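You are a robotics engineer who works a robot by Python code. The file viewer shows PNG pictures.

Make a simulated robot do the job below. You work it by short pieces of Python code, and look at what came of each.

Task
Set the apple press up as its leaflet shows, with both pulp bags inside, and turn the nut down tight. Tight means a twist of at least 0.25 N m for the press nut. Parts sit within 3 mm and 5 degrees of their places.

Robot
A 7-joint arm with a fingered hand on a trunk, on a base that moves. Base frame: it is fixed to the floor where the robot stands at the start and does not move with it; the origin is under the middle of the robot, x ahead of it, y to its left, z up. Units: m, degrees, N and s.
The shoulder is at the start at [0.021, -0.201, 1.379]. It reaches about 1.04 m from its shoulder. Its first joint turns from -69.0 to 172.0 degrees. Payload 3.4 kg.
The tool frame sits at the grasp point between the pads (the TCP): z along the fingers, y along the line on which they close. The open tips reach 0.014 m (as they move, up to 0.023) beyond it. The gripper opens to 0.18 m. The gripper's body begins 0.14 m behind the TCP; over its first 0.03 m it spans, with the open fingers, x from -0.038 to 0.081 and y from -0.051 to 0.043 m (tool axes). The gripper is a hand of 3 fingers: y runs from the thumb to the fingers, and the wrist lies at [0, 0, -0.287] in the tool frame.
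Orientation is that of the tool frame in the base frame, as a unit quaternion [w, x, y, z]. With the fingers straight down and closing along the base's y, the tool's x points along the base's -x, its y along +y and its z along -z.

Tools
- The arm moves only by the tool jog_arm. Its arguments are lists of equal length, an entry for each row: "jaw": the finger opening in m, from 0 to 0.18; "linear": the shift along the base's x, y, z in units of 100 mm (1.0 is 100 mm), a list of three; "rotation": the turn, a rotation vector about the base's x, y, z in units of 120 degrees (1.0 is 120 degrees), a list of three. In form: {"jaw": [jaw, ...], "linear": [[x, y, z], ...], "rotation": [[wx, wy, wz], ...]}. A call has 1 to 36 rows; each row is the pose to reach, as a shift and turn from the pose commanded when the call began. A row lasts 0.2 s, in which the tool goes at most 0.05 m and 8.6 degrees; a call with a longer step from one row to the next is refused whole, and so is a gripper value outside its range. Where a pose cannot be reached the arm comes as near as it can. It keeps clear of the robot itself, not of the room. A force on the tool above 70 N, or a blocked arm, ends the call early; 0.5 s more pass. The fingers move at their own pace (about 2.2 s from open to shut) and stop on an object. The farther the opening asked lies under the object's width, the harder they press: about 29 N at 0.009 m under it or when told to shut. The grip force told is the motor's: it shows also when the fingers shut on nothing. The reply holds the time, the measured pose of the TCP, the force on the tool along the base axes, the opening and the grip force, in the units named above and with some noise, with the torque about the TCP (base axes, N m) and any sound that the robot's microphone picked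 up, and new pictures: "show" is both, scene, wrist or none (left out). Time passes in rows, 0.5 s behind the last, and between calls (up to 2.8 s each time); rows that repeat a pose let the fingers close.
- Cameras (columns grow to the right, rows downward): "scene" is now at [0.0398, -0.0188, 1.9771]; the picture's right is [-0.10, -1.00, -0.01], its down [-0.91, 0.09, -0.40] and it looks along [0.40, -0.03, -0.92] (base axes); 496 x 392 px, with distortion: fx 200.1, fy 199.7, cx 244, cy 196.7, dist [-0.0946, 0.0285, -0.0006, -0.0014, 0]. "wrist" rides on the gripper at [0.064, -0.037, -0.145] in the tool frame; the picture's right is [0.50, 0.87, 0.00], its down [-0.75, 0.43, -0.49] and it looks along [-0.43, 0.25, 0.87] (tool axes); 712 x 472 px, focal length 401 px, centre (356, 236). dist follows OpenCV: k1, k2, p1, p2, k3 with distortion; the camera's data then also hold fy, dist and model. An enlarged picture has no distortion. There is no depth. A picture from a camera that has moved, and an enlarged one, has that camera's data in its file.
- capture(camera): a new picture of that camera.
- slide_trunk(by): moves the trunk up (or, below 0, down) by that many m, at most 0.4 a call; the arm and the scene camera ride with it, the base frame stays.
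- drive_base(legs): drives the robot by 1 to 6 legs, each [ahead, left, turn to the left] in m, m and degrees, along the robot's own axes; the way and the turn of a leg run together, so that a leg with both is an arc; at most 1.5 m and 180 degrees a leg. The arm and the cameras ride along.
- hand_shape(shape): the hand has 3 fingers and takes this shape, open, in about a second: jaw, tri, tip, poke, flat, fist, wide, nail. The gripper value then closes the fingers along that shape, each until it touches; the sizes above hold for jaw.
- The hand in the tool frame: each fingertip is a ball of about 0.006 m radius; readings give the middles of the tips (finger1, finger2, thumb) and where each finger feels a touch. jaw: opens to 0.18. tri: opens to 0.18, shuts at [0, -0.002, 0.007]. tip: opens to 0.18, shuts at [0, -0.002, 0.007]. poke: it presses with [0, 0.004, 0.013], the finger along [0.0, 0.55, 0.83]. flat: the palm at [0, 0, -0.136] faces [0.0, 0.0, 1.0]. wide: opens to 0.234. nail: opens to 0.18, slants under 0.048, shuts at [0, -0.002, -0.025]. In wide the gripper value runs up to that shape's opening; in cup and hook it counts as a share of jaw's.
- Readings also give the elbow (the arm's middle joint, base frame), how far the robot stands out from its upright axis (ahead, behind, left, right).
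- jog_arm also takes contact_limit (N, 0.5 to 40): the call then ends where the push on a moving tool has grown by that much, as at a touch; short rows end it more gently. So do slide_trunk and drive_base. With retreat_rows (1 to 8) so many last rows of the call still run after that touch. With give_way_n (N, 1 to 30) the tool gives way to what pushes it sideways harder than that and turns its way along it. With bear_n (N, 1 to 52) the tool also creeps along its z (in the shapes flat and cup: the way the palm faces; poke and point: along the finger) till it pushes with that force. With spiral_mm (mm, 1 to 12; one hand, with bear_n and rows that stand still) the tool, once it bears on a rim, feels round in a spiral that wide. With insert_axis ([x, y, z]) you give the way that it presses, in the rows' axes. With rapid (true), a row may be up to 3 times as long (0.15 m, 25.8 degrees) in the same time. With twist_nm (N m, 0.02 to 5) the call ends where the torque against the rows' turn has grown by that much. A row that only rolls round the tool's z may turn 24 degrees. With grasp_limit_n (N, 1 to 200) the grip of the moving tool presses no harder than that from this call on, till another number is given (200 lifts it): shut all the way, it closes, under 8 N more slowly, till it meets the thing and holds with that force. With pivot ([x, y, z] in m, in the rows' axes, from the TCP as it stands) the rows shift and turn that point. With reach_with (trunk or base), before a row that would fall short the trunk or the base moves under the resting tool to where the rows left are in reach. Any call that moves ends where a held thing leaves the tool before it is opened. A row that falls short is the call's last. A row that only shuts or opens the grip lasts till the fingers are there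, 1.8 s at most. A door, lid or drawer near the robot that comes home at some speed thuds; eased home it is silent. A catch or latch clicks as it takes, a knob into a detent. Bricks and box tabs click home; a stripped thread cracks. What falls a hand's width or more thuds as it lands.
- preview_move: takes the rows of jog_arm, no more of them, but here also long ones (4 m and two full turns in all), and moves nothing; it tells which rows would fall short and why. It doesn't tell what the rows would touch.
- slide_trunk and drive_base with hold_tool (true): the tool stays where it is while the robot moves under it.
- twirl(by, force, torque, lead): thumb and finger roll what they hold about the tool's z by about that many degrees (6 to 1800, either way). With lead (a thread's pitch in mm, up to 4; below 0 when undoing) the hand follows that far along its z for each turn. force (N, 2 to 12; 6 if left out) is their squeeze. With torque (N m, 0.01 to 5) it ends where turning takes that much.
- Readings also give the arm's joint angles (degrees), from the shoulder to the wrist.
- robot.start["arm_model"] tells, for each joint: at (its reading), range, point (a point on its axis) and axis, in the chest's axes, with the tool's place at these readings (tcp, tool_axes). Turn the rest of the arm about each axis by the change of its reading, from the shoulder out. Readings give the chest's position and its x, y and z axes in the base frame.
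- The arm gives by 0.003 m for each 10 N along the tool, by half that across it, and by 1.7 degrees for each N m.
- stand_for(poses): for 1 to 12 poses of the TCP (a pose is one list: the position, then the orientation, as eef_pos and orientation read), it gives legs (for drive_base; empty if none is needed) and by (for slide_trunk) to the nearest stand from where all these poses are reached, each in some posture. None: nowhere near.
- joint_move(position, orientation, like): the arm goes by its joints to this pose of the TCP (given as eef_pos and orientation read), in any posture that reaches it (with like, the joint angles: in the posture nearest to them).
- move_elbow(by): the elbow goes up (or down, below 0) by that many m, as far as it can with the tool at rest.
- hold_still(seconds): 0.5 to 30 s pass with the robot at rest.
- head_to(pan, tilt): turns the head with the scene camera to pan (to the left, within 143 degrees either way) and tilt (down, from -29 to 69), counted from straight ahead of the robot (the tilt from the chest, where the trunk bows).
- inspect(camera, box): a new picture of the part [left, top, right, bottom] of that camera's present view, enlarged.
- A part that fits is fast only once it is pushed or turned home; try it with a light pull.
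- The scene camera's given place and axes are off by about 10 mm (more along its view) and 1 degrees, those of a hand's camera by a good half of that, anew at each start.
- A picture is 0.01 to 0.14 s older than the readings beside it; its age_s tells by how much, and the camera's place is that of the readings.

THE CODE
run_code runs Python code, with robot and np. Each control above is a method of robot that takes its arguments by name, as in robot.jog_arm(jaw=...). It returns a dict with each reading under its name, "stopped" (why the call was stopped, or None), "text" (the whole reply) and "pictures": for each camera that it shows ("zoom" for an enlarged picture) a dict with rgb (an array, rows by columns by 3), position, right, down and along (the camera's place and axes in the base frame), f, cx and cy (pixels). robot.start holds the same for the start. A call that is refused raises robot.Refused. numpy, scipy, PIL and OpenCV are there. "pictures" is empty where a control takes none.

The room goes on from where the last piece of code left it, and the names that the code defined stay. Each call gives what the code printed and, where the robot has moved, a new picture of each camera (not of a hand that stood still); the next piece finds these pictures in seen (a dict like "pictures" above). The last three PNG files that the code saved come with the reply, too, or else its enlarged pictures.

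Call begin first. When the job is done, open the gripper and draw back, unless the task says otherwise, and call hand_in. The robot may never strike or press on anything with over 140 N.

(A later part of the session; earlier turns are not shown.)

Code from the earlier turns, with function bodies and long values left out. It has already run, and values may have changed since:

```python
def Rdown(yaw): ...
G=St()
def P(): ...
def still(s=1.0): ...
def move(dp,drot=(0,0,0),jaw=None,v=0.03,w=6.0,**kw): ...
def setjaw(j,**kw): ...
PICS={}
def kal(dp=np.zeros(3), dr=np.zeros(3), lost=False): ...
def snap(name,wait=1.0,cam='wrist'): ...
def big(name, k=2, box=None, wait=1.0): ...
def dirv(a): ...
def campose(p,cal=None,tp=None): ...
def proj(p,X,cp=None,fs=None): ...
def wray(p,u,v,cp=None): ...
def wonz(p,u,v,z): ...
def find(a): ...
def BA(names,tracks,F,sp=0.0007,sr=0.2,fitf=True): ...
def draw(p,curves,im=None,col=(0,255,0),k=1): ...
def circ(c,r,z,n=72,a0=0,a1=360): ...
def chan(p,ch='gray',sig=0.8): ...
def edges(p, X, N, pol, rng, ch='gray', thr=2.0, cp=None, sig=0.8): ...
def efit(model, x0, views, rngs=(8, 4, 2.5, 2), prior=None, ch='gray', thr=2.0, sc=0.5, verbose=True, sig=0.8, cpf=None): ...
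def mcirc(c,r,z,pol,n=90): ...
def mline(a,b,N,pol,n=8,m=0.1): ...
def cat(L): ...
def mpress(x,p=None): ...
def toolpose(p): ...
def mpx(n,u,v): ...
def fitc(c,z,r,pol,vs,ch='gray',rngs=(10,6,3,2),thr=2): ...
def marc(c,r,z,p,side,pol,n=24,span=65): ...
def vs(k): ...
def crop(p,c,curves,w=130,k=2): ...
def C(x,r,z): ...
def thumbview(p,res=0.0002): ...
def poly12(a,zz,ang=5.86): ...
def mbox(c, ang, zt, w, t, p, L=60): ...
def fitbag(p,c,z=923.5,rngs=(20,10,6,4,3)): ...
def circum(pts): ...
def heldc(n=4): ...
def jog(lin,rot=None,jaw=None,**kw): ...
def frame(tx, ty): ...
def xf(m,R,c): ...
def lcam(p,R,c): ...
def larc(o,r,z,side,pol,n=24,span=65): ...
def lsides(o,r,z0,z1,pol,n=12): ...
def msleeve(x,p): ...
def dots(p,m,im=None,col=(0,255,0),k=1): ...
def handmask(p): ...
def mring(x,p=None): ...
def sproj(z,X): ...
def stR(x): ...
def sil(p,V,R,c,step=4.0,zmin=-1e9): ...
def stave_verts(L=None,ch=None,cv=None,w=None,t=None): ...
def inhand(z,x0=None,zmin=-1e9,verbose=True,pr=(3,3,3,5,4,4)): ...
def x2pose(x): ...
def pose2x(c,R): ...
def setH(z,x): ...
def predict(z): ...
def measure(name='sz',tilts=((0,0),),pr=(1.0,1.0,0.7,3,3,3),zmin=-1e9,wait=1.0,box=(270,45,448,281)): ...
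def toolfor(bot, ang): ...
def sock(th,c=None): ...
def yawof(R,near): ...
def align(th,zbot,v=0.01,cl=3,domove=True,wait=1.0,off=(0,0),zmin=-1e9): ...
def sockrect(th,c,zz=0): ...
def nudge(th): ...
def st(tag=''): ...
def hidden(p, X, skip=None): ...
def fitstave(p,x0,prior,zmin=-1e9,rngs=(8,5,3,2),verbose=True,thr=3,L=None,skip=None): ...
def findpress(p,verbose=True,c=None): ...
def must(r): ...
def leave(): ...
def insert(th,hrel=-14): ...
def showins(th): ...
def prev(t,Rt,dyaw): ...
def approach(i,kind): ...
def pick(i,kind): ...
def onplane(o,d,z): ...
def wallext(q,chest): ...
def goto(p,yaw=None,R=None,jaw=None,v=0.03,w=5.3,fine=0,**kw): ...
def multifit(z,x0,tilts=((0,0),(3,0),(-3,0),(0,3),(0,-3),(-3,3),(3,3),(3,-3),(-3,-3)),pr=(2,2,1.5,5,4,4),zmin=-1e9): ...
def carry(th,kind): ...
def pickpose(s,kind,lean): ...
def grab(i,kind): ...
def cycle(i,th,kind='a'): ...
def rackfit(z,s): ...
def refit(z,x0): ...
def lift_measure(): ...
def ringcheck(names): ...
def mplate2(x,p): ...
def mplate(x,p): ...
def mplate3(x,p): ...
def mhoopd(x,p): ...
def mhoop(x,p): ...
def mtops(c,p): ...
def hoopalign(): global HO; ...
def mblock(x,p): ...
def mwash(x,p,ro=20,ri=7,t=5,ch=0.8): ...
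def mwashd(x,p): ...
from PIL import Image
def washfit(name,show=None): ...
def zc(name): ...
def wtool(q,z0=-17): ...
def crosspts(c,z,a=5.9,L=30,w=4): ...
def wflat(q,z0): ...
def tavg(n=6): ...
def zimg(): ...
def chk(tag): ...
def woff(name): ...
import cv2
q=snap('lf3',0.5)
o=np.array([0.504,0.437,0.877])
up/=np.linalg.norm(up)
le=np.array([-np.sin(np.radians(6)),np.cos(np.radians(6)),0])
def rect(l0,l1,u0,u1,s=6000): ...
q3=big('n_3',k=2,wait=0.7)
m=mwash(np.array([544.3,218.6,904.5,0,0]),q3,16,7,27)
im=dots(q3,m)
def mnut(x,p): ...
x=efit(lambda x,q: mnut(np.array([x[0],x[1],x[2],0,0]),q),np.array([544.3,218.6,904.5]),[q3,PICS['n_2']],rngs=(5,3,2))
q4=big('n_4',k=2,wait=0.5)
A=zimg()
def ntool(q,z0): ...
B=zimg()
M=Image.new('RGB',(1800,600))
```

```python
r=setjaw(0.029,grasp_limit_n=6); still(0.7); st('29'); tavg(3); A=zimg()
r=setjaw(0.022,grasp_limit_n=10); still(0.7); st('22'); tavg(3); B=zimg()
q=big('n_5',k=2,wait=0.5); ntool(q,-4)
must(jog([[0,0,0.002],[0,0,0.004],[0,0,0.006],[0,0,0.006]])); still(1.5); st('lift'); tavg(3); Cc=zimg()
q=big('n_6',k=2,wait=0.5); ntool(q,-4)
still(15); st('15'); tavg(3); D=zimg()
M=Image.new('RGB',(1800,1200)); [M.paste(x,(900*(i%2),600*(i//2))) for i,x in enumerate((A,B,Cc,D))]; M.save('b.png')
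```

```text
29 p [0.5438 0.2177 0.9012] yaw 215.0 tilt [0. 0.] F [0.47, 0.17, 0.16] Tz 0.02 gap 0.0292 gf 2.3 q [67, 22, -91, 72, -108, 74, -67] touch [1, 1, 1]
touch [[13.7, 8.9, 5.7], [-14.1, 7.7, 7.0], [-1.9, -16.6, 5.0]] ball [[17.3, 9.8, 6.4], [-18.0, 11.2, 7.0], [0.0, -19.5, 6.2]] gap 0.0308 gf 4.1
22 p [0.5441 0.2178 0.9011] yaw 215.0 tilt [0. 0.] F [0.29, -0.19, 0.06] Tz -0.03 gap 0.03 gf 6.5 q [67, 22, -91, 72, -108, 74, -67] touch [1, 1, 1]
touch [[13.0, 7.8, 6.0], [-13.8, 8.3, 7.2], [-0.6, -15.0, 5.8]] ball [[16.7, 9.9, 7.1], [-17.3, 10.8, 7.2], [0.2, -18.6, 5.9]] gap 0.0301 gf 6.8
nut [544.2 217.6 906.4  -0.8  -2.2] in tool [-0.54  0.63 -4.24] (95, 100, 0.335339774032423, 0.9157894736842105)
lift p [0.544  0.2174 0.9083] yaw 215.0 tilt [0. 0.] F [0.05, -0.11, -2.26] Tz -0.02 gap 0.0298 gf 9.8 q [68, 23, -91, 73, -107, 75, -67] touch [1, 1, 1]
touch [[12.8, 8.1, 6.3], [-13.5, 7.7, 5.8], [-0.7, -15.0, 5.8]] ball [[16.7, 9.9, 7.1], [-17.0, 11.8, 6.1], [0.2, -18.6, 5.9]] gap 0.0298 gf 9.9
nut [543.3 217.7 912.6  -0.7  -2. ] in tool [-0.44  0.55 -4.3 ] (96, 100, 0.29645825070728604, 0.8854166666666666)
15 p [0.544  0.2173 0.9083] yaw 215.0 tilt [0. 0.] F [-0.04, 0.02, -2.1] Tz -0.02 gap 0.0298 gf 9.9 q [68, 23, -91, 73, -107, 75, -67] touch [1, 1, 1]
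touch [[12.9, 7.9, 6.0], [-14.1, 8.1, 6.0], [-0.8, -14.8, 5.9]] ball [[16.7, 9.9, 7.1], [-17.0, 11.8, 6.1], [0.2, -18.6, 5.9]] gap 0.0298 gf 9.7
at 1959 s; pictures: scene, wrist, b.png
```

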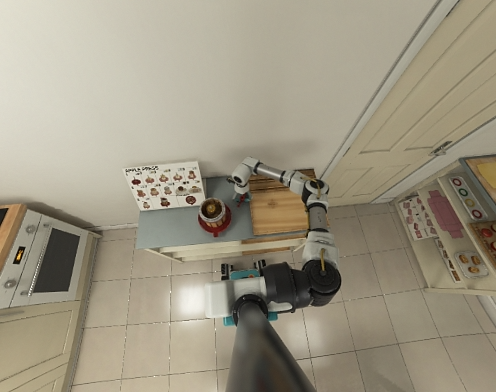

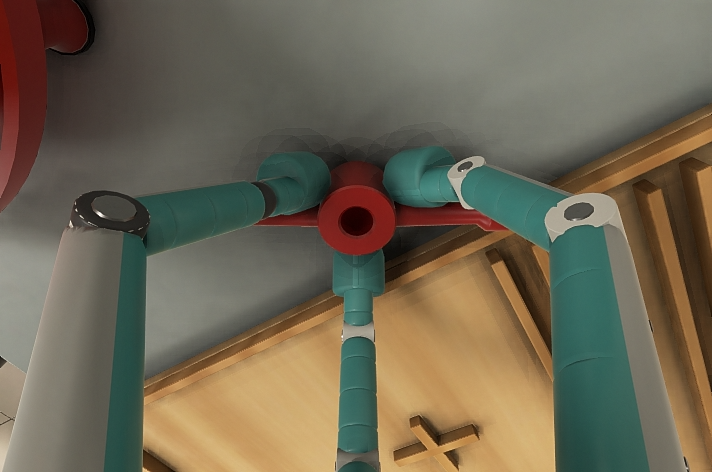

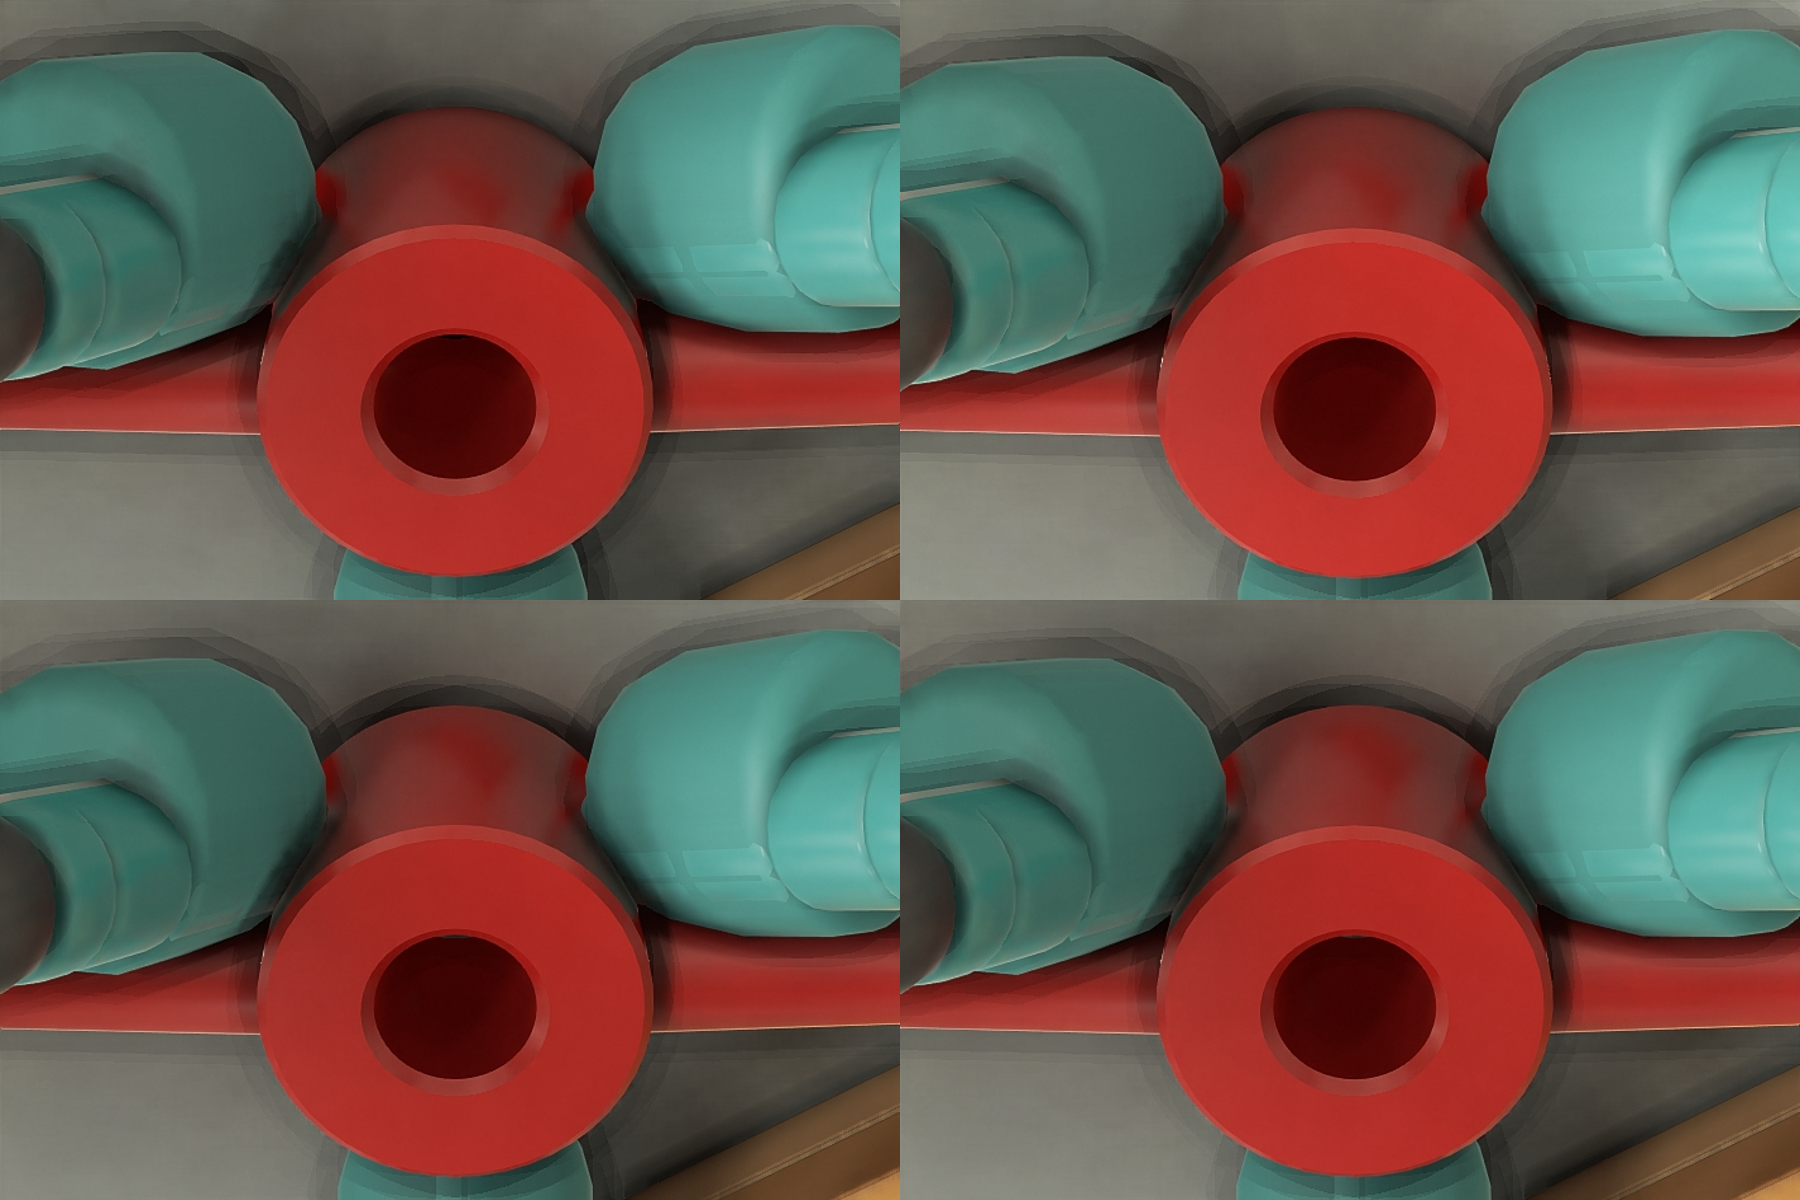

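```python
def chkn(tag):
    st(tag); t=G.r.get('touch')
    assert G.r['finger_gap']>0.026 and t and all(t)
must(goto([0.544,0.2175,0.95],yaw=215,v=0.006)); chkn('a')
must(goto([0.535,0.215,1.15],yaw=215,v=0.012)); chkn('b')
must(goto([0.4135,0.3771,1.15],yaw=270,v=0.012,w=4)); chkn('c')
must(goto([0.4135,0.3771,1.135],yaw=325,v=0.006,w=4)); chkn('d')
must(goto([0.4135,0.3771,1.121],yaw=325,v=0.004)); still(1.5); chkn('hover'); print(G.last["joints allow a turn about the tool's z of"] if "joints allow a turn about the tool's z of" in G.last else '')
q=big('n_7',k=2,wait=0.7); Image.fromarray(q['rgb']).save('a.png')
c=findpress(q); x=ntool(q,-4.3); print(x[:2]-c[:2])
```

```text
a p [0.5441 0.2173 0.9497] yaw 215.0 tilt [-0.1  0.1] F [-0.6, -0.4, -2.5] Tz 0.0 gap 0.0298 gf 10.2 q [71, 24, -90, 77, -106, 78, -65] touch [1, 1, 1]
b p [0.5348 0.2145 1.1493] yaw 215.0 tilt [-0.1  0.1] F [-0.7, 0.0, -2.1] Tz 0.0 gap 0.0298 gf 10.1 q [85, 28, -83, 87, -95, 95, -60] touch [1, 1, 1]
c p [0.415  0.3773 1.1506] yaw 269.8 tilt [0.1 0.1] F [-1.1, 0.9, -2.6] Tz 0.0 gap 0.03 gf 10.2 q [86, 7, -85, 88, -94, 94, -93] touch [1, 1, 1]
d p [0.4137 0.3773 1.1359] yaw 325.2 tilt [0.1 0.2] F [0.1, -0.6, -2.5] Tz -0.02 gap 0.0296 gf 10.1 q [86, 7, -87, 89, -94, 92, -148] touch [1, 1, 1]
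hover p [0.4128 0.3775 1.1202] yaw 325.2 tilt [0.1 0.2] F [0.12, 0.08, -2.27] Tz 0.01 gap 0.0313 gf 10.5 q [85, 7, -88, 88, -95, 91, -148] touch [1, 1, 1]
[320.0, -20.0]
fit [412.57 376.52 941.17] n 65/131 med 0.09 in 1.00
nut [ 411.1  377.  1127.1    0.9    1. ] in tool [ 0.73 -0.83 -6.24] (61, 100, 0.1698568091934139, 0.9180327868852459)
[-1.4618  0.4813]
at 1982 s; pictures: scene, wrist, a.png
```

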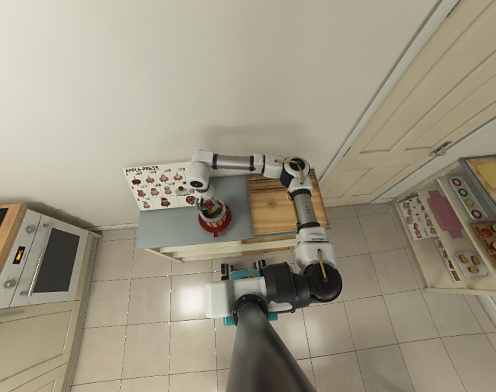

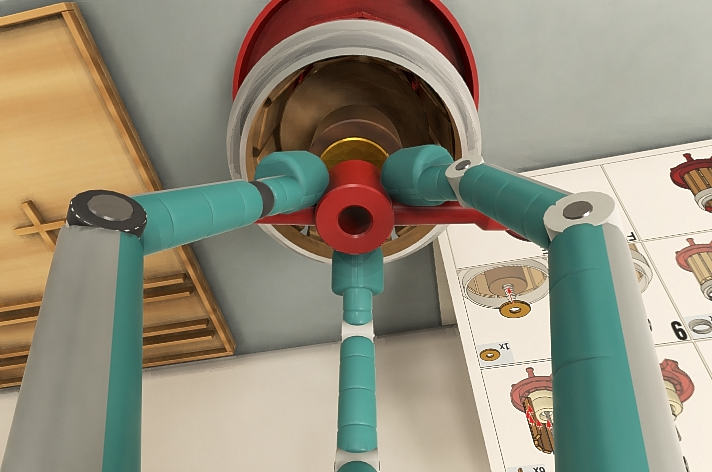

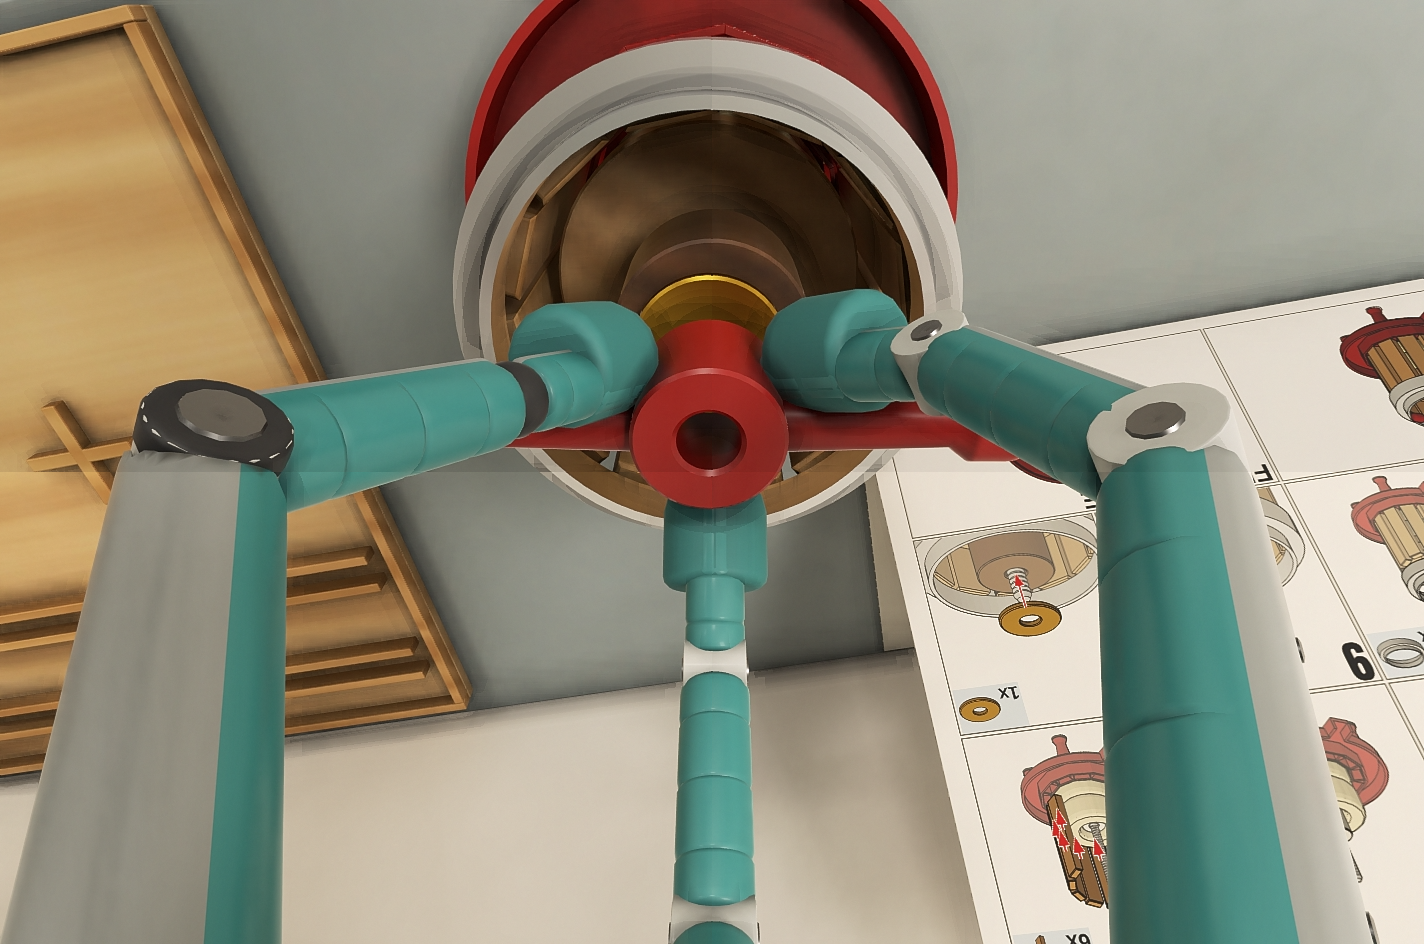

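```python
def noff(name,z0=-4.0):
    q=big(name,k=2,wait=0.8); c=findpress(q,verbose=False); tp=toolpose(q)
    x=efit(lambda x,q: mnut(np.array([x[0],x[1],tp[0][2]*1000-z0,0,0]),q),np.array([tp[0][0]*1000,tp[0][1]*1000]),[q],rngs=(8,4,3,2),verbose=False)
    print('press',np.round(c,1),'nut',np.round(x,1),'off',np.round(x-c[:2],2),'tcp off',np.round(tp[0][:2]*1000-c[:2],2),'nut bottom above rod top',round(tp[0][2]*1000-z0-26.5-(c[2]+150.7),1),G.fitq); return q,x-c[:2]
q,off=noff('n_8')
move([-off[0]/1000,-off[1]/1000,-0.004],v=0.002); still(0.7)
q,off=noff('n_9')
F0=np.array(G.r['mean force']); print(F0)
r=move([-off[0]/1500,-off[1]/1500,-0.012],v=0.001,contact_limit=3); still(1.0); st('down'); print(G.r['torque'],G.r.get('touch'))
q,off=noff('n_10'); zimg().save('b.png')
```

```text
press [412.6 376.5 941.2] nut [411.7 376.6] off [-0.91  0.11] tcp off [-0.39  0.76] nut bottom above rod top 6.5 (64, 100, 0.6791698712563577, 0.65625)
press [413.1 376.5 941.4] nut [413.1 376.8] off [-0.06  0.3 ] tcp off [0.35 1.01] nut bottom above rod top 2.7 (63, 100, 0.5975979106144679, 0.6349206349206349)
[ 0.18 -0.03 -2.22]
  !! stopped in row 10: the force on the tool changed by as much as was asked; the commanded pose now lies on the row's line, as far along as the tool got | 
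down p [0.4137 0.3782 1.1148] yaw 325.1 tilt [0.1 0.3] F [-0.45, -0.15, -3.55] Tz 0.05 gap 0.0309 gf 9.6 q [84, 7, -88, 88, -96, 91, -148] touch [1, 1, 1]
[0.02, 0.01, 0.05] [[0.0137, 0.0063, 0.006], [-0.0144, 0.0073, 0.0056], [-0.0009, -0.0165, 0.0059]]
press [412.7 376.4 940.9] nut [412.3 375.8] off [-0.47 -0.6 ] tcp off [0.01 0.19] nut bottom above rod top 1.5 (64, 100, 0.4704511819101886, 0.65625)
at 1990 s; pictures: scene, wrist, b.png
```

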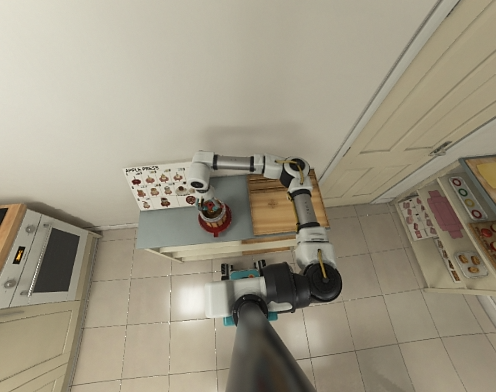

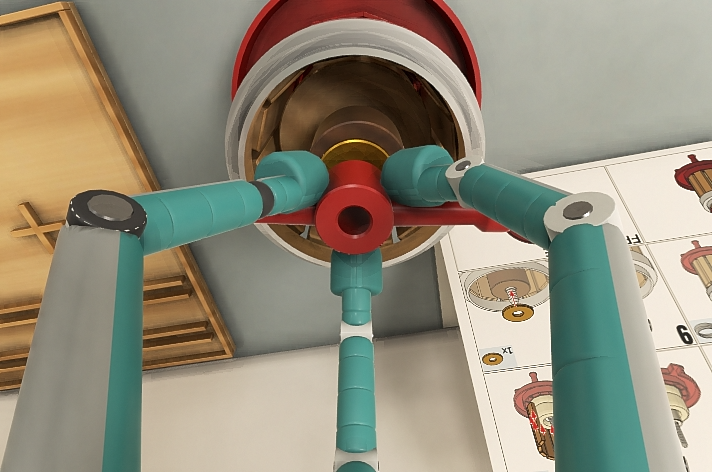

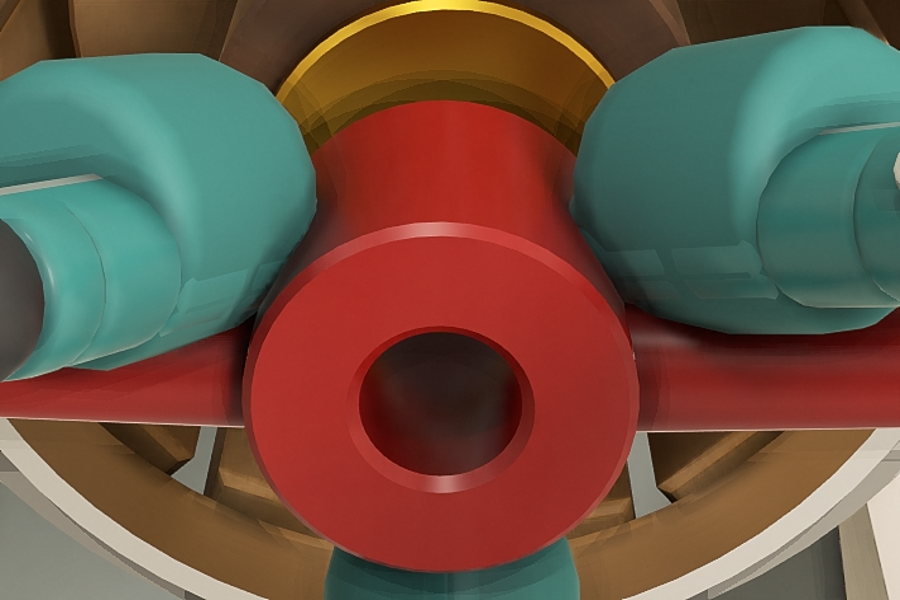

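```python
def turn(deg,step=10,bear=2,tw=0.2,pitch=0.0,**kw):
    n=int(np.ceil(abs(deg)/step)); a=np.linspace(0,deg,n+1)[1:]
    lin=[[0,0,-pitch*x/360/1000] for x in a]; rot=[[0,0,-x] for x in a]
    if bear: kw['bear_n']=bear
    if tw: kw['twist_nm']=tw
    r=jog(lin,rot,**kw); kal(lost=True); return r
def rep(tag,s=1.0):
    still(s); r=G.r
    print(tag,'p',np.round(np.array(r['eef_pos'])*1000,1),'yaw %.1f'%G.yaw,'F',r['mean force'],'T',r['torque'],'gap',r['finger_gap'],'gf',r['grasp_force'],[ (k,v) for k,v in G.last.items() if 'sound' in k or 'hear' in k])
r=jog([[0,0,0]]*8,bear_n=2); kal(lost=True); rep('bear')
r=turn(60,step=6); print(r['text']); rep('60')
q,off=noff('n_11'); zimg().save('b.png')
```

```text
bear p [ 414.2  377.2 1112.8] yaw 325.1 F [-0.6, 0.43, -0.23] T [-0.01, 0.0, -0.01] gap 0.0308 gf 10.2 []
clock: 1995.4
eef_pos: [0.4139, 0.3766, 1.1124]
orientation: [-0.001, 0.738, 0.675, 0.001]
contact_force: [1.0, 1.0, -1.0]
torque: [-0.02, -0.05, 0.05]
finger_gap: 0.0303
grasp_force: 9.9
shape: tip
fingertips: [[0.0157, 0.009, 0.0061], [-0.017, 0.01, 0.0066], [-0.0005, -0.0192, 0.0068]]
touch: [[0.0131, 0.0086, 0.0059], [-0.0141, 0.008, 0.0063], [-0.0001, -0.0163, 0.0064]]
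joint angles: [83.0, 6.9, -87.0, 88.3, -97.2, 91.8, -88.1]
elbow: [0.4232, 0.0226, 1.3928]
joints allow a turn about the tool's z of: [270.0, -80.0]
trunk travel left (down, up): [-0.545, -0.003]
robot x, y, heading: [-0.0003, 0.1958, 5.7]
stands out: [0.537, 0.271, 0.271, 0.281]
chest position: [0.0046, 0.1939, 1.4375]
chest axes: [[0.9951, 0.0989, -0.0024], [-0.0989, 0.9951, 0.0019], [0.0026, -0.0016, 1.0]]
head pan, tilt: [-5.5, 66.3]
60 p [ 414.1  376.7 1112.4] yaw 264.9 F [-0.22, -0.87, -0.42] T [-0.01, 0.0, 0.02] gap 0.0303 gf 10.2 []
press [413.5 376.2 941.2] nut [413.3 376.8] off [-0.18  0.61] tcp off [0.11 0.6 ] nut bottom above rod top -1.7 (67, 100, 0.2709284734675652, 0.6716417910447762)
at 1997 s; pictures: scene, wrist, b.png
```

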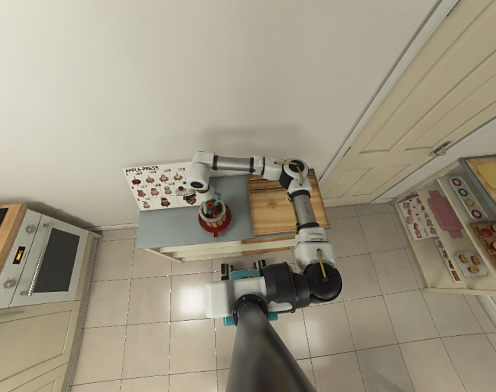

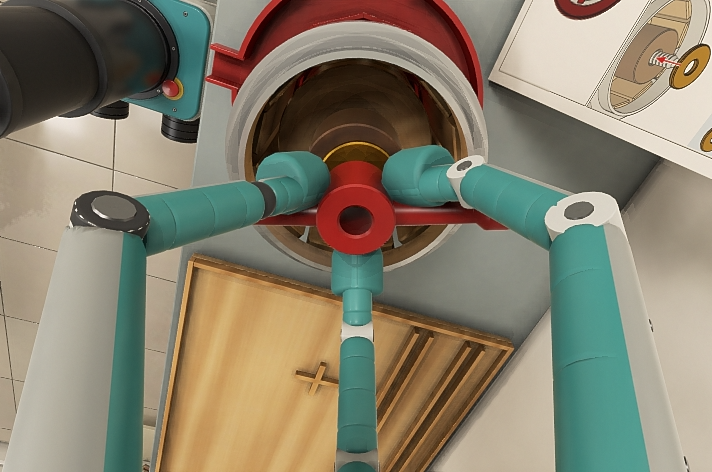

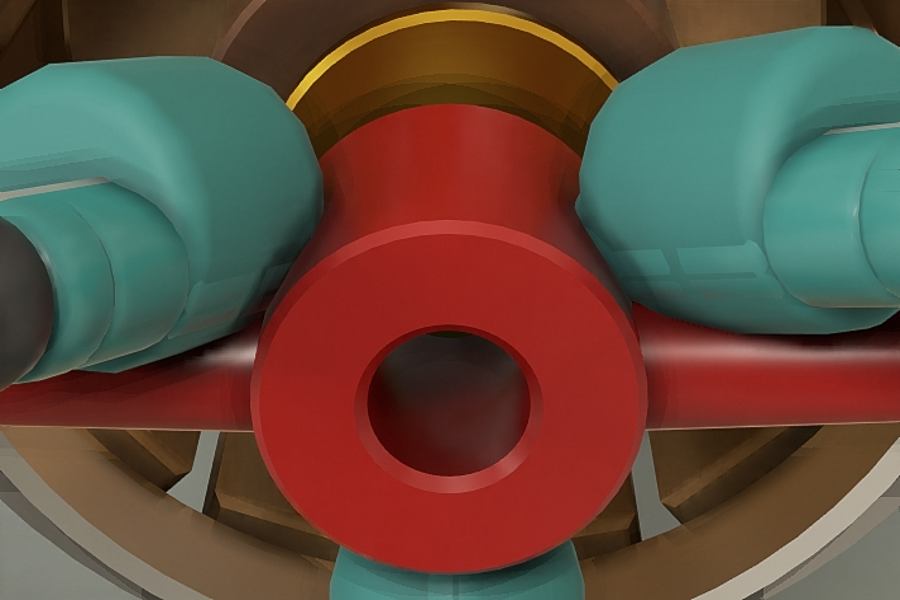

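```python
for k in range(3):
    r=turn(80,step=8,bear=3); rep(k); 
    if r['stopped']: print(r['text']); break
    q,off=noff('n_12')
zimg().save('b.png')
```

```text
0 p [ 412.9  376.4 1111.2] yaw 185.0 F [1.76, -0.1, 2.07] T [-0.03, -0.04, 0.05] gap 0.0303 gf 10.6 []
press [413.4 376.6 941.2] nut [413.4 376.9] off [0.01 0.28] tcp off [0.2  0.33] nut bottom above rod top -2.9 (63, 100, 0.6066965493826016, 0.6666666666666666)
1 p [ 412.5  376.4 1109.6] yaw 105.1 F [1.48, -2.04, -0.68] T [0.01, 0.01, 0.04] gap 0.03 gf 10.5 []
press [413.  377.6 940.3] nut [413.  376.8] off [-0.05 -0.8 ] tcp off [ 0.2  -0.47] nut bottom above rod top -3.6 (75, 100, 0.652193042402458, 0.7066666666666667)
2 p [ 413.5  377.5 1109.6] yaw 24.6 F [-1.17, -2.78, -0.35] T [-0.02, -0.01, 0.03] gap 0.0302 gf 9.7 []
press [414.7 376.9 941. ] nut [413.7 377. ] off [-0.99  0.11] tcp off [-0.65 -0.17] nut bottom above rod top -4.8 (62, 100, 0.7330641363246448, 0.6129032258064516)
at 2011 s; pictures: scene, wrist, b.png
```

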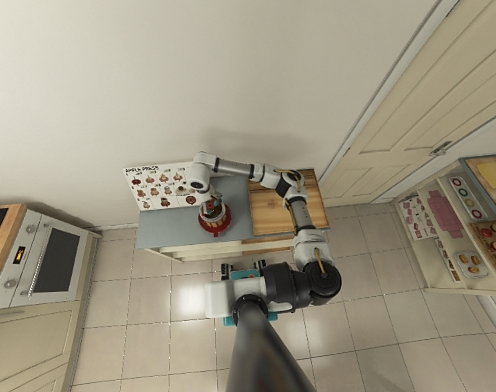

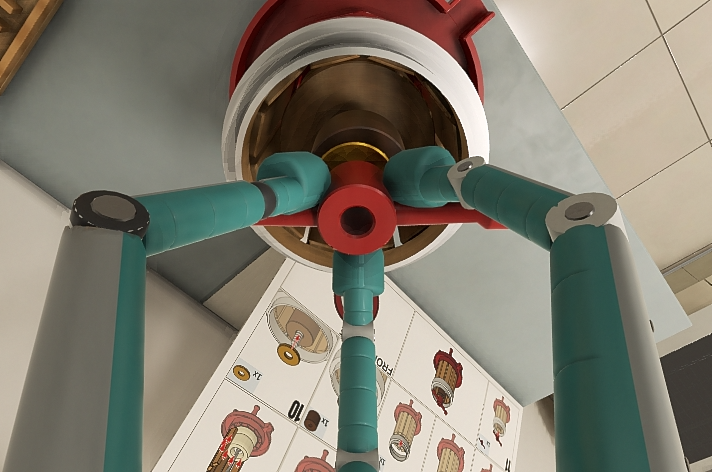

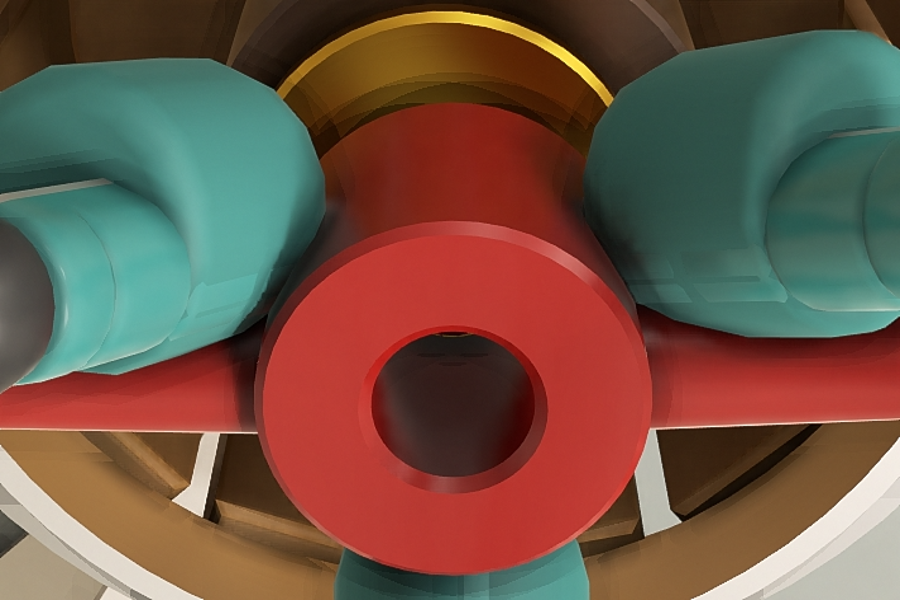

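```python
jog([[0,0,0.001],[0,0,0.002],[0,0,0.002]]); rep('pull')
q,off=noff('n_13')
jog([[0,0,-0.001],[0,0,-0.0015],[0,0,-0.0015]]); rep('back')
assert G.r['mean force'][2]>-5
```

```text
pull p [ 413.2  377.6 1110. ] yaw 24.8 F [0.48, -2.5, -4.35] T [0.01, -0.03, 0.03] gap 0.0302 gf 10.0 []
press [414.7 376.9 941.4] nut [413.8 376.7] off [-0.92 -0.22] tcp off [-0.93 -0.05] nut bottom above rod top -4.3 (68, 100, 0.6986997953664313, 0.5735294117647058)
back p [ 413.3  377.4 1109.6] yaw 25.0 F [-0.58, -1.24, -1.64] T [0.0, -0.06, 0.02] gap 0.0314 gf 10.1 []
at 2015 s; pictures: scene, wrist, 2766_zoom.png, 2767_zoom.png, 2768_zoom.png
```

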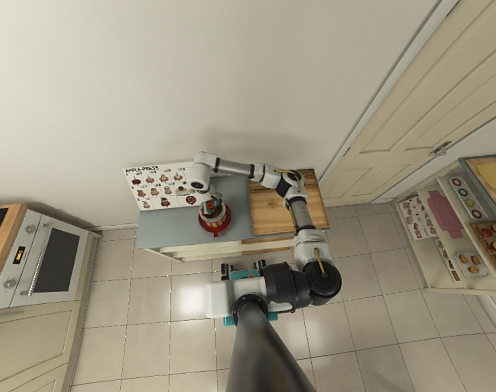

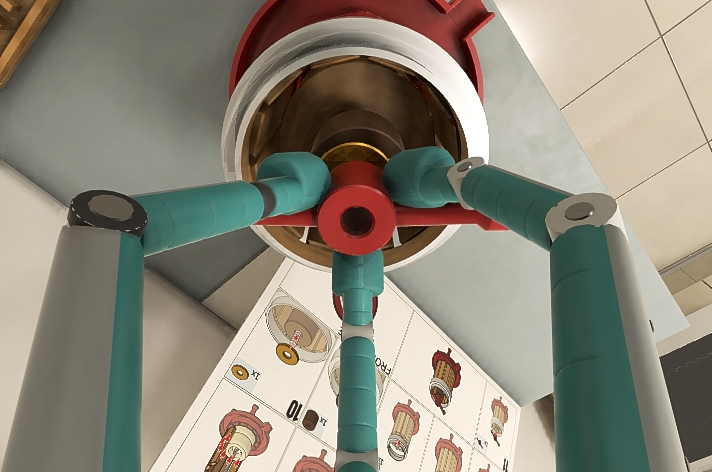

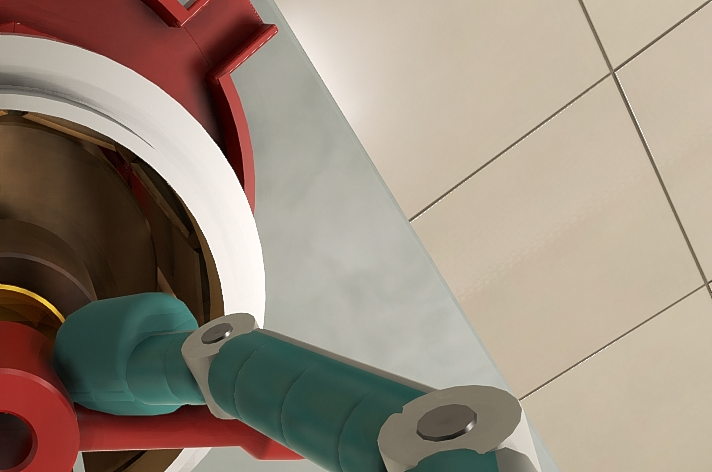

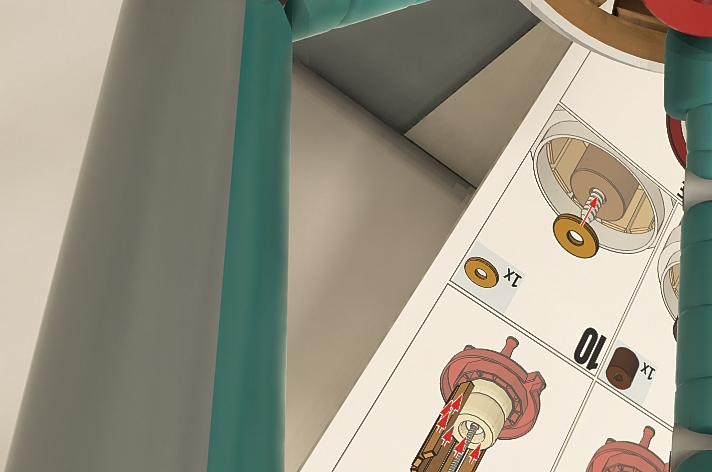

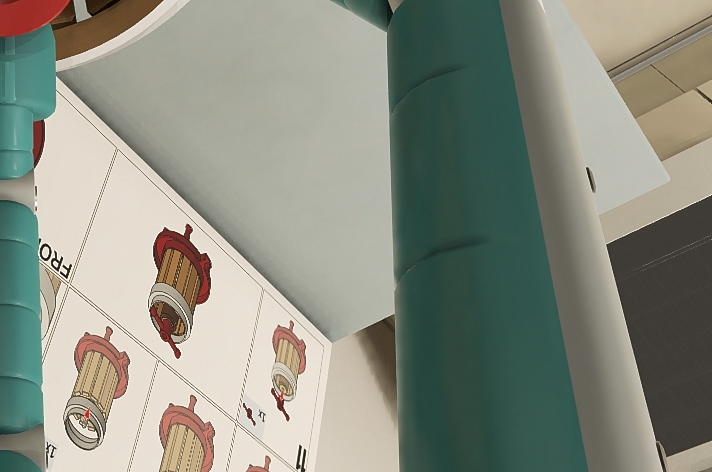

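```python
def wingang(q,c,zw):
    rgb=q['rgb'].astype(float); H,W=rgb.shape[:2]
    an=np.arange(0,180,0.5); sc=[]
    rr=np.array([20,24,28,32,36,40,44,48.]); rr=np.r_[rr,-rr]
    for a in an:
        u=np.array([np.cos(np.radians(a)),np.sin(np.radians(a))]); v=np.array([-u[1],u[0]])
        pts=np.array([[*(c[:2]+r*u+l*v),zw] for r in rr for l in(-5,-2.5,0,2.5,5)])/1000
        uv=np.array(proj(q,pts)).reshape(-1,2); uv=np.clip(np.round(uv).astype(int),0,[W-1,H-1]); px=rgb[uv[:,1],uv[:,0]]
        red=(px[:,0]>1.9*px[:,1])&(px[:,0]>1.9*px[:,2])&(px[:,0]>60)&(np.abs(px[:,1]-px[:,2])<0.12*px[:,0])
        sc.append(red.sum())
    sc=np.array(sc,float); k=sc.argmax(); d=(an-an[k]+90)%180-90; w=np.clip(sc-0.6*sc.max(),0,None)*(np.abs(d)<20)
    return (an[k]+(w*d).sum()/w.sum())%180, sc.max()
def nutstate(name,zg):
    q=big(name,k=2,wait=0.7); c=findpress(q,verbose=False)
    x=efit(mnut,np.array([c[0],c[1],zg,0,0]),[q],rngs=(8,4,3,2),verbose=False); fq=G.fitq
    z=efit(lambda x,q: mnut(np.array([c[0],c[1],x[0],0,0]),q),np.array([zg]),[q],rngs=(8,4,3,2),verbose=False)
    wa=wingang(q,c,z[0]-8)
    print('press',np.round(c,1),'nut free',np.round(x,1),fq[0],'top z on axis %.1f'%(z[0]-c[2]+940.9),'wing',np.round(wa,1)); return q,c,z[0],wa[0]
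def lift_back(up=0.027,yaw=325):
    r=setjaw(0.052); still(0.5)
    z=P()[2]+up
    r=goto([0.4133,0.3769,z],yaw=G.yaw,v=0.008)
    if r['stopped']: must(goto([0.4133,0.3769,z],yaw=G.yaw,v=0.008))
    d=yaw-G.yaw%360; n=int(np.ceil(abs(d)/16))
    must(jog([[0,0,0]]*n,[[0,0,d*(i+1)/n] for i in range(n)])); still(0.5)
lift_back(); st('back')
q,c,zn,wa=nutstate('n_14',1113); Image.fromarray(q['rgb']).save('a.png')
```

```text
back p [0.4125 0.376  1.1372] yaw -34.8 tilt [-0.4 -0.2] F [0.3, 0.07, -0.11] Tz -0.03 gap 0.0526 gf 0.1 q [87, 7, -88, 88, -93, 92, -148]  
press [413.1 376.  941. ] nut free [ 411.7  376.2 1116.2   -0.9   -0.3] 86 top z on axis 1112.5 wing [145.  71.]
at 2024 s; pictures: scene, wrist, a.png
```

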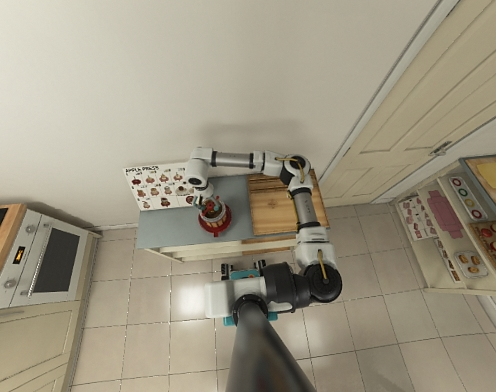

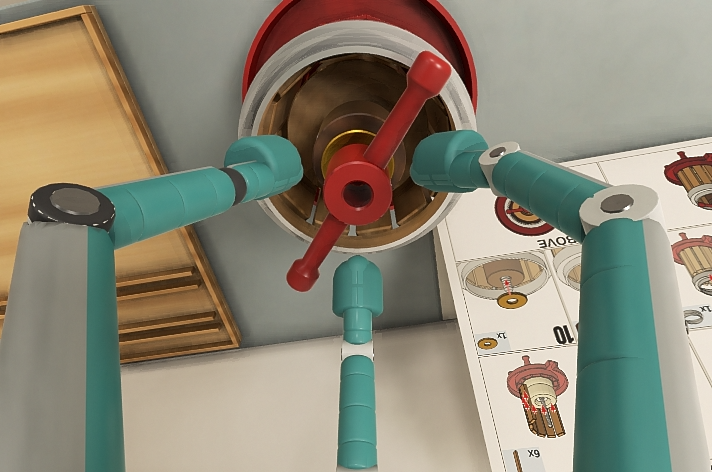

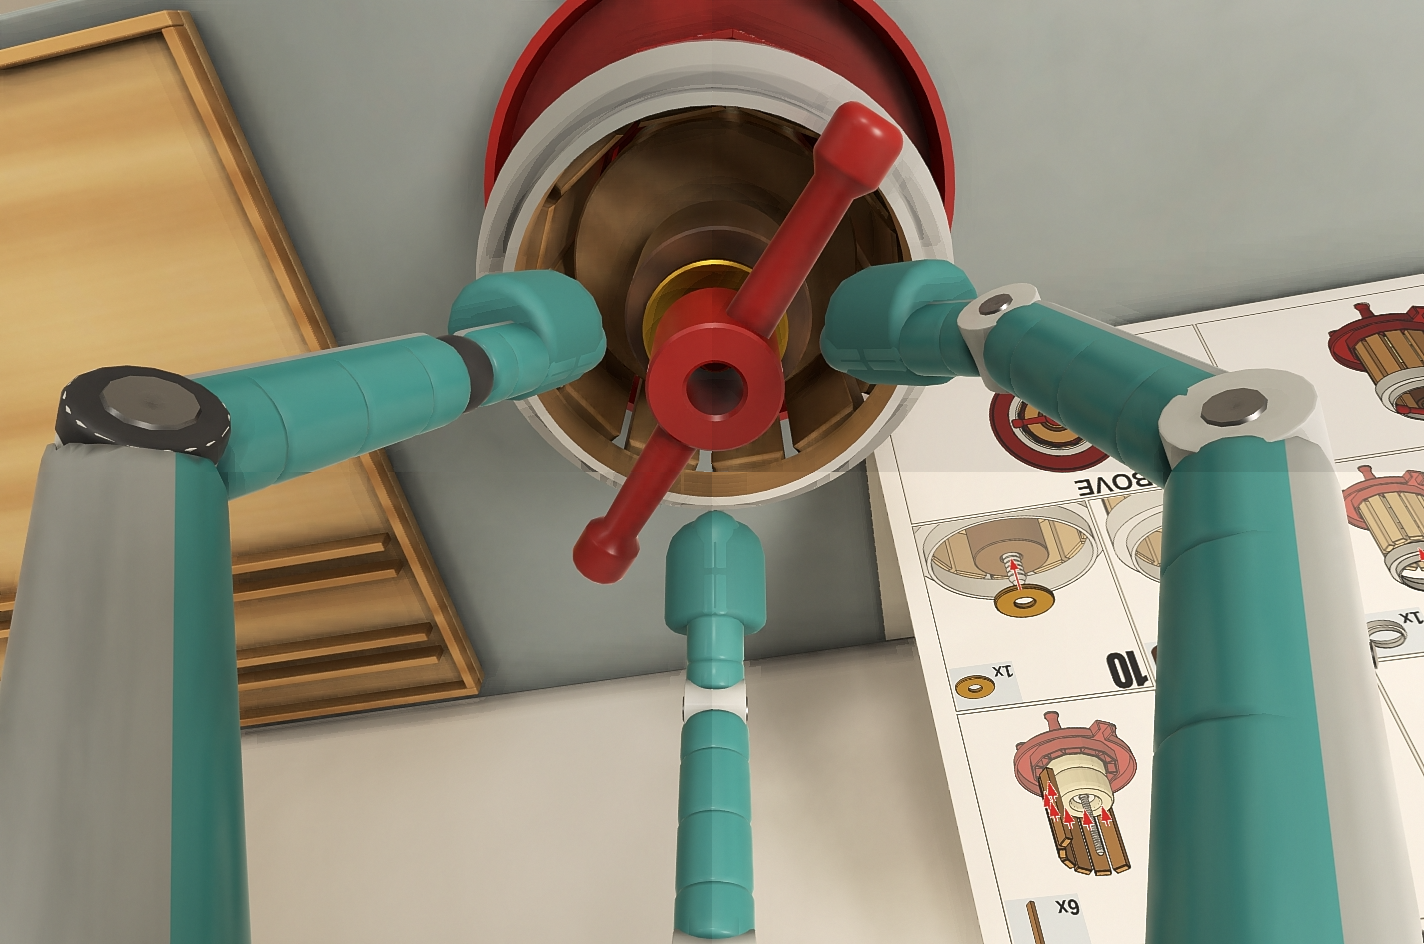

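```python
LOG=[]
def grip_nut(zn,wa,yaw0=325,lim=8):
    # yaw so that fingers sit 90,30,30 degrees from the bar
    y=wa+60*np.round((yaw0-wa)/60)
    if y>338: y-=60
    d=(y-G.yaw%360+180)%360-180
    if abs(d)>1.5: move([0,0,0],(0,0,d))
    r=goto([0.4132,0.3769,(zn-3)/1000],R=Rdown(y),v=0.004,contact_limit=3); must(r)
    setjaw(0.035,grasp_limit_n=5); setjaw(0.022,grasp_limit_n=lim); rep('grip',0.7); return y
def stroke(total=300,chunk=100,tw=0.12,bear=2,step=10):
    done=0
    while done<total-1:
        y0=G.yaw; r=turn(min(chunk,total-done),step=step,bear=bear,tw=tw,pitch=4.0); rep('  +',0.7)
        done+=(y0-G.yaw)%360 if (y0-G.yaw)%360<300 else 0
        LOG.append((G.r['eef_pos'][2],G.yaw,G.r['torque'][2],G.r['mean force']))
        if r['stopped']: return False
        if total-done<5: break
    return True
y=grip_nut(zn,wa); ok=stroke(); print(ok)
zimg().save('b.png')
```

```text
grip p [ 412.7  378.  1108.6] yaw -34.9 F [-1.11, -1.08, -0.01] T [0.02, -0.03, -0.02] gap 0.0318 gf 5.1 []
  + p [ 414.8  376.9 1106.4] yaw -135.3 F [2.62, -0.62, 2.6] T [-0.02, -0.02, 0.05] gap 0.0304 gf 8.0 []
  + p [ 414.2  375.5 1105.3] yaw -235.2 F [1.42, -4.54, 2.23] T [-0.03, -0.01, 0.04] gap 0.0309 gf 7.3 []
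  + p [ 410.8  377.  1104.3] yaw -334.9 F [-2.52, -3.1, 2.48] T [-0.07, 0.0, 0.05] gap 0.0313 gf 7.9 []
True
at 2040 s; pictures: scene, wrist, b.png
```

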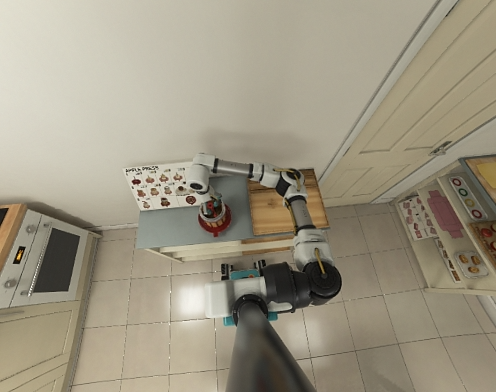

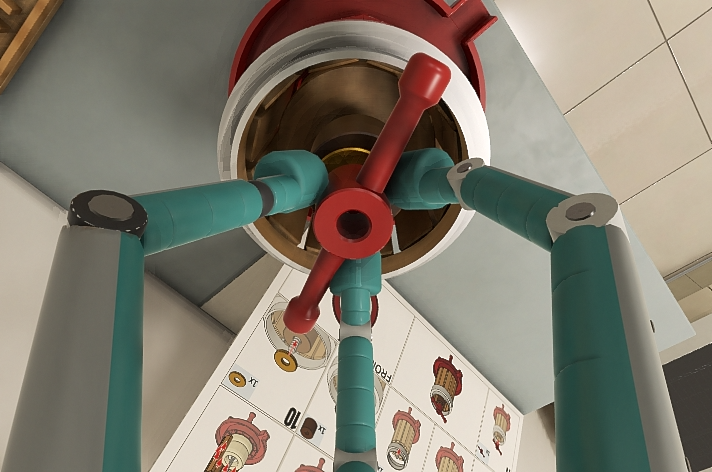

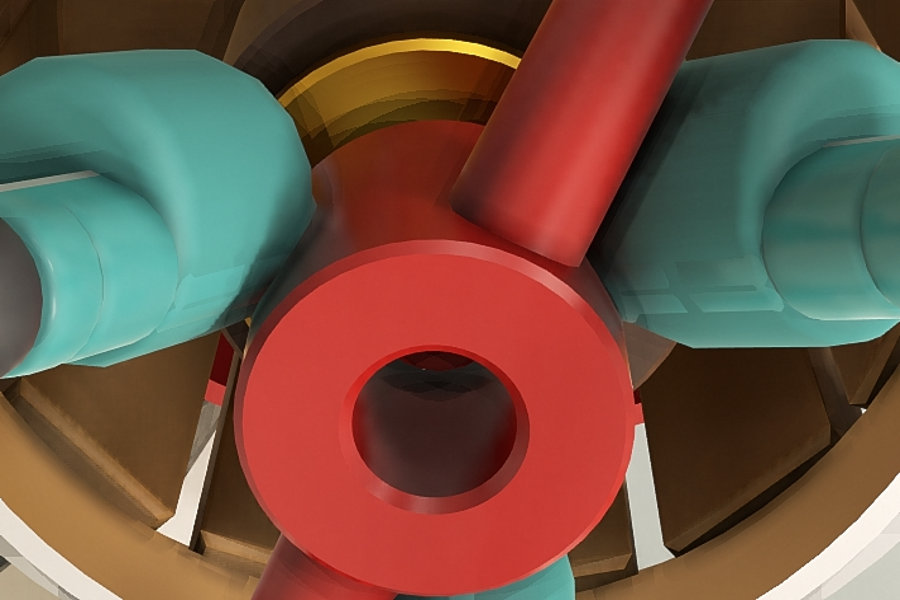

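```python
AX=np.array([0.4133,0.3760])
def grip_nut(zn,wa,yaw0=325,lim=8):
    y=wa+60*np.round((yaw0-wa)/60)
    if y>338: y-=60
    d=(y-G.yaw%360+180)%360-180
    if abs(d)>1.5: move([0,0,0],(0,0,d))
    G.rel=[o for o in(-90,30,150) if abs(((y+o-wa)%180)-90)<10][0]-98
    e=np.array(dirv(y+G.rel))[:2]*0.0008
    r=goto([AX[0]+e[0],AX[1]+e[1],(zn-2.5)/1000],R=Rdown(y),v=0.004,contact_limit=3); must(r)
    setjaw(0.035,grasp_limit_n=5); setjaw(0.022,grasp_limit_n=lim); rep('grip',0.7); return y
def turn2(deg,step=10,bear=2,tw=0.12,pitch=4.0,ecc=0.0012,kf=0.0003,**kw):
    n=int(np.ceil(abs(deg)/step)); a=np.linspace(0,deg,n+1)[1:]
    F=np.array(G.r['mean force'])[:2]; e=lambda y: np.array(dirv(y+G.rel))[:2]*ecc
    lin=[[*(e(G.yaw-x)-e(G.yaw)+F*kf*min(1,(i+1)/2)),-pitch*x/360/1000] for i,x in enumerate(a)]; rot=[[0,0,-x] for x in a]
    if bear: kw['bear_n']=bear
    if tw: kw['twist_nm']=tw
    r=jog(lin,rot,**kw); kal(lost=True); return r
def stroke(total=300,chunk=75,tw=0.12,bear=2,step=10):
    done=0
    while done<total-5:
        y0=G.yaw; r=turn2(min(chunk,total-done),step=step,bear=bear,tw=tw); rep('  +',0.7)
        done+=(y0-G.yaw+30)%360-30
        LOG.append((G.r['eef_pos'][2],G.yaw,G.r['torque'][2],G.r['mean force']))
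        if r['stopped'] or G.r['torque'][2]>0.15: return False
    return True
lift_back(); q,c,zn,wa=nutstate('n_15',1109)
y=grip_nut(zn,wa); ok=stroke(); print(ok)
zimg().save('b.png')
```

```text
press [412.7 376.2 940.8] nut free [ 411.6  376.7 1112.8   -0.8    0.2] 85 top z on axis 1110.3 wing [29.4 70. ]
grip p [ 414.3  375.9 1105.6] yaw -390.9 F [-0.52, 0.35, -0.2] T [0.02, 0.0, -0.02] gap 0.0294 gf 7.2 []
  + p [ 413.7  374.9 1104.7] yaw -465.5 F [0.25, 1.24, 1.41] T [0.06, -0.01, 0.03] gap 0.0297 gf 5.8 []
  + p [ 411.8  374.5 1104.9] yaw -540.5 F [0.68, 0.45, 1.75] T [0.03, -0.02, 0.0] gap 0.0296 gf 7.3 []
  + p [ 411.5  377.  1102.3] yaw -615.6 F [-0.54, 2.04, 1.52] T [0.02, 0.0, -0.01] gap 0.0302 gf 7.3 []
  + p [ 413.   377.7 1101.7] yaw -690.5 F [0.63, 0.07, 1.88] T [0.0, 0.05, 0.06] gap 0.0302 gf 8.2 []
True
at 2070 s; pictures: scene, wrist, b.png
```

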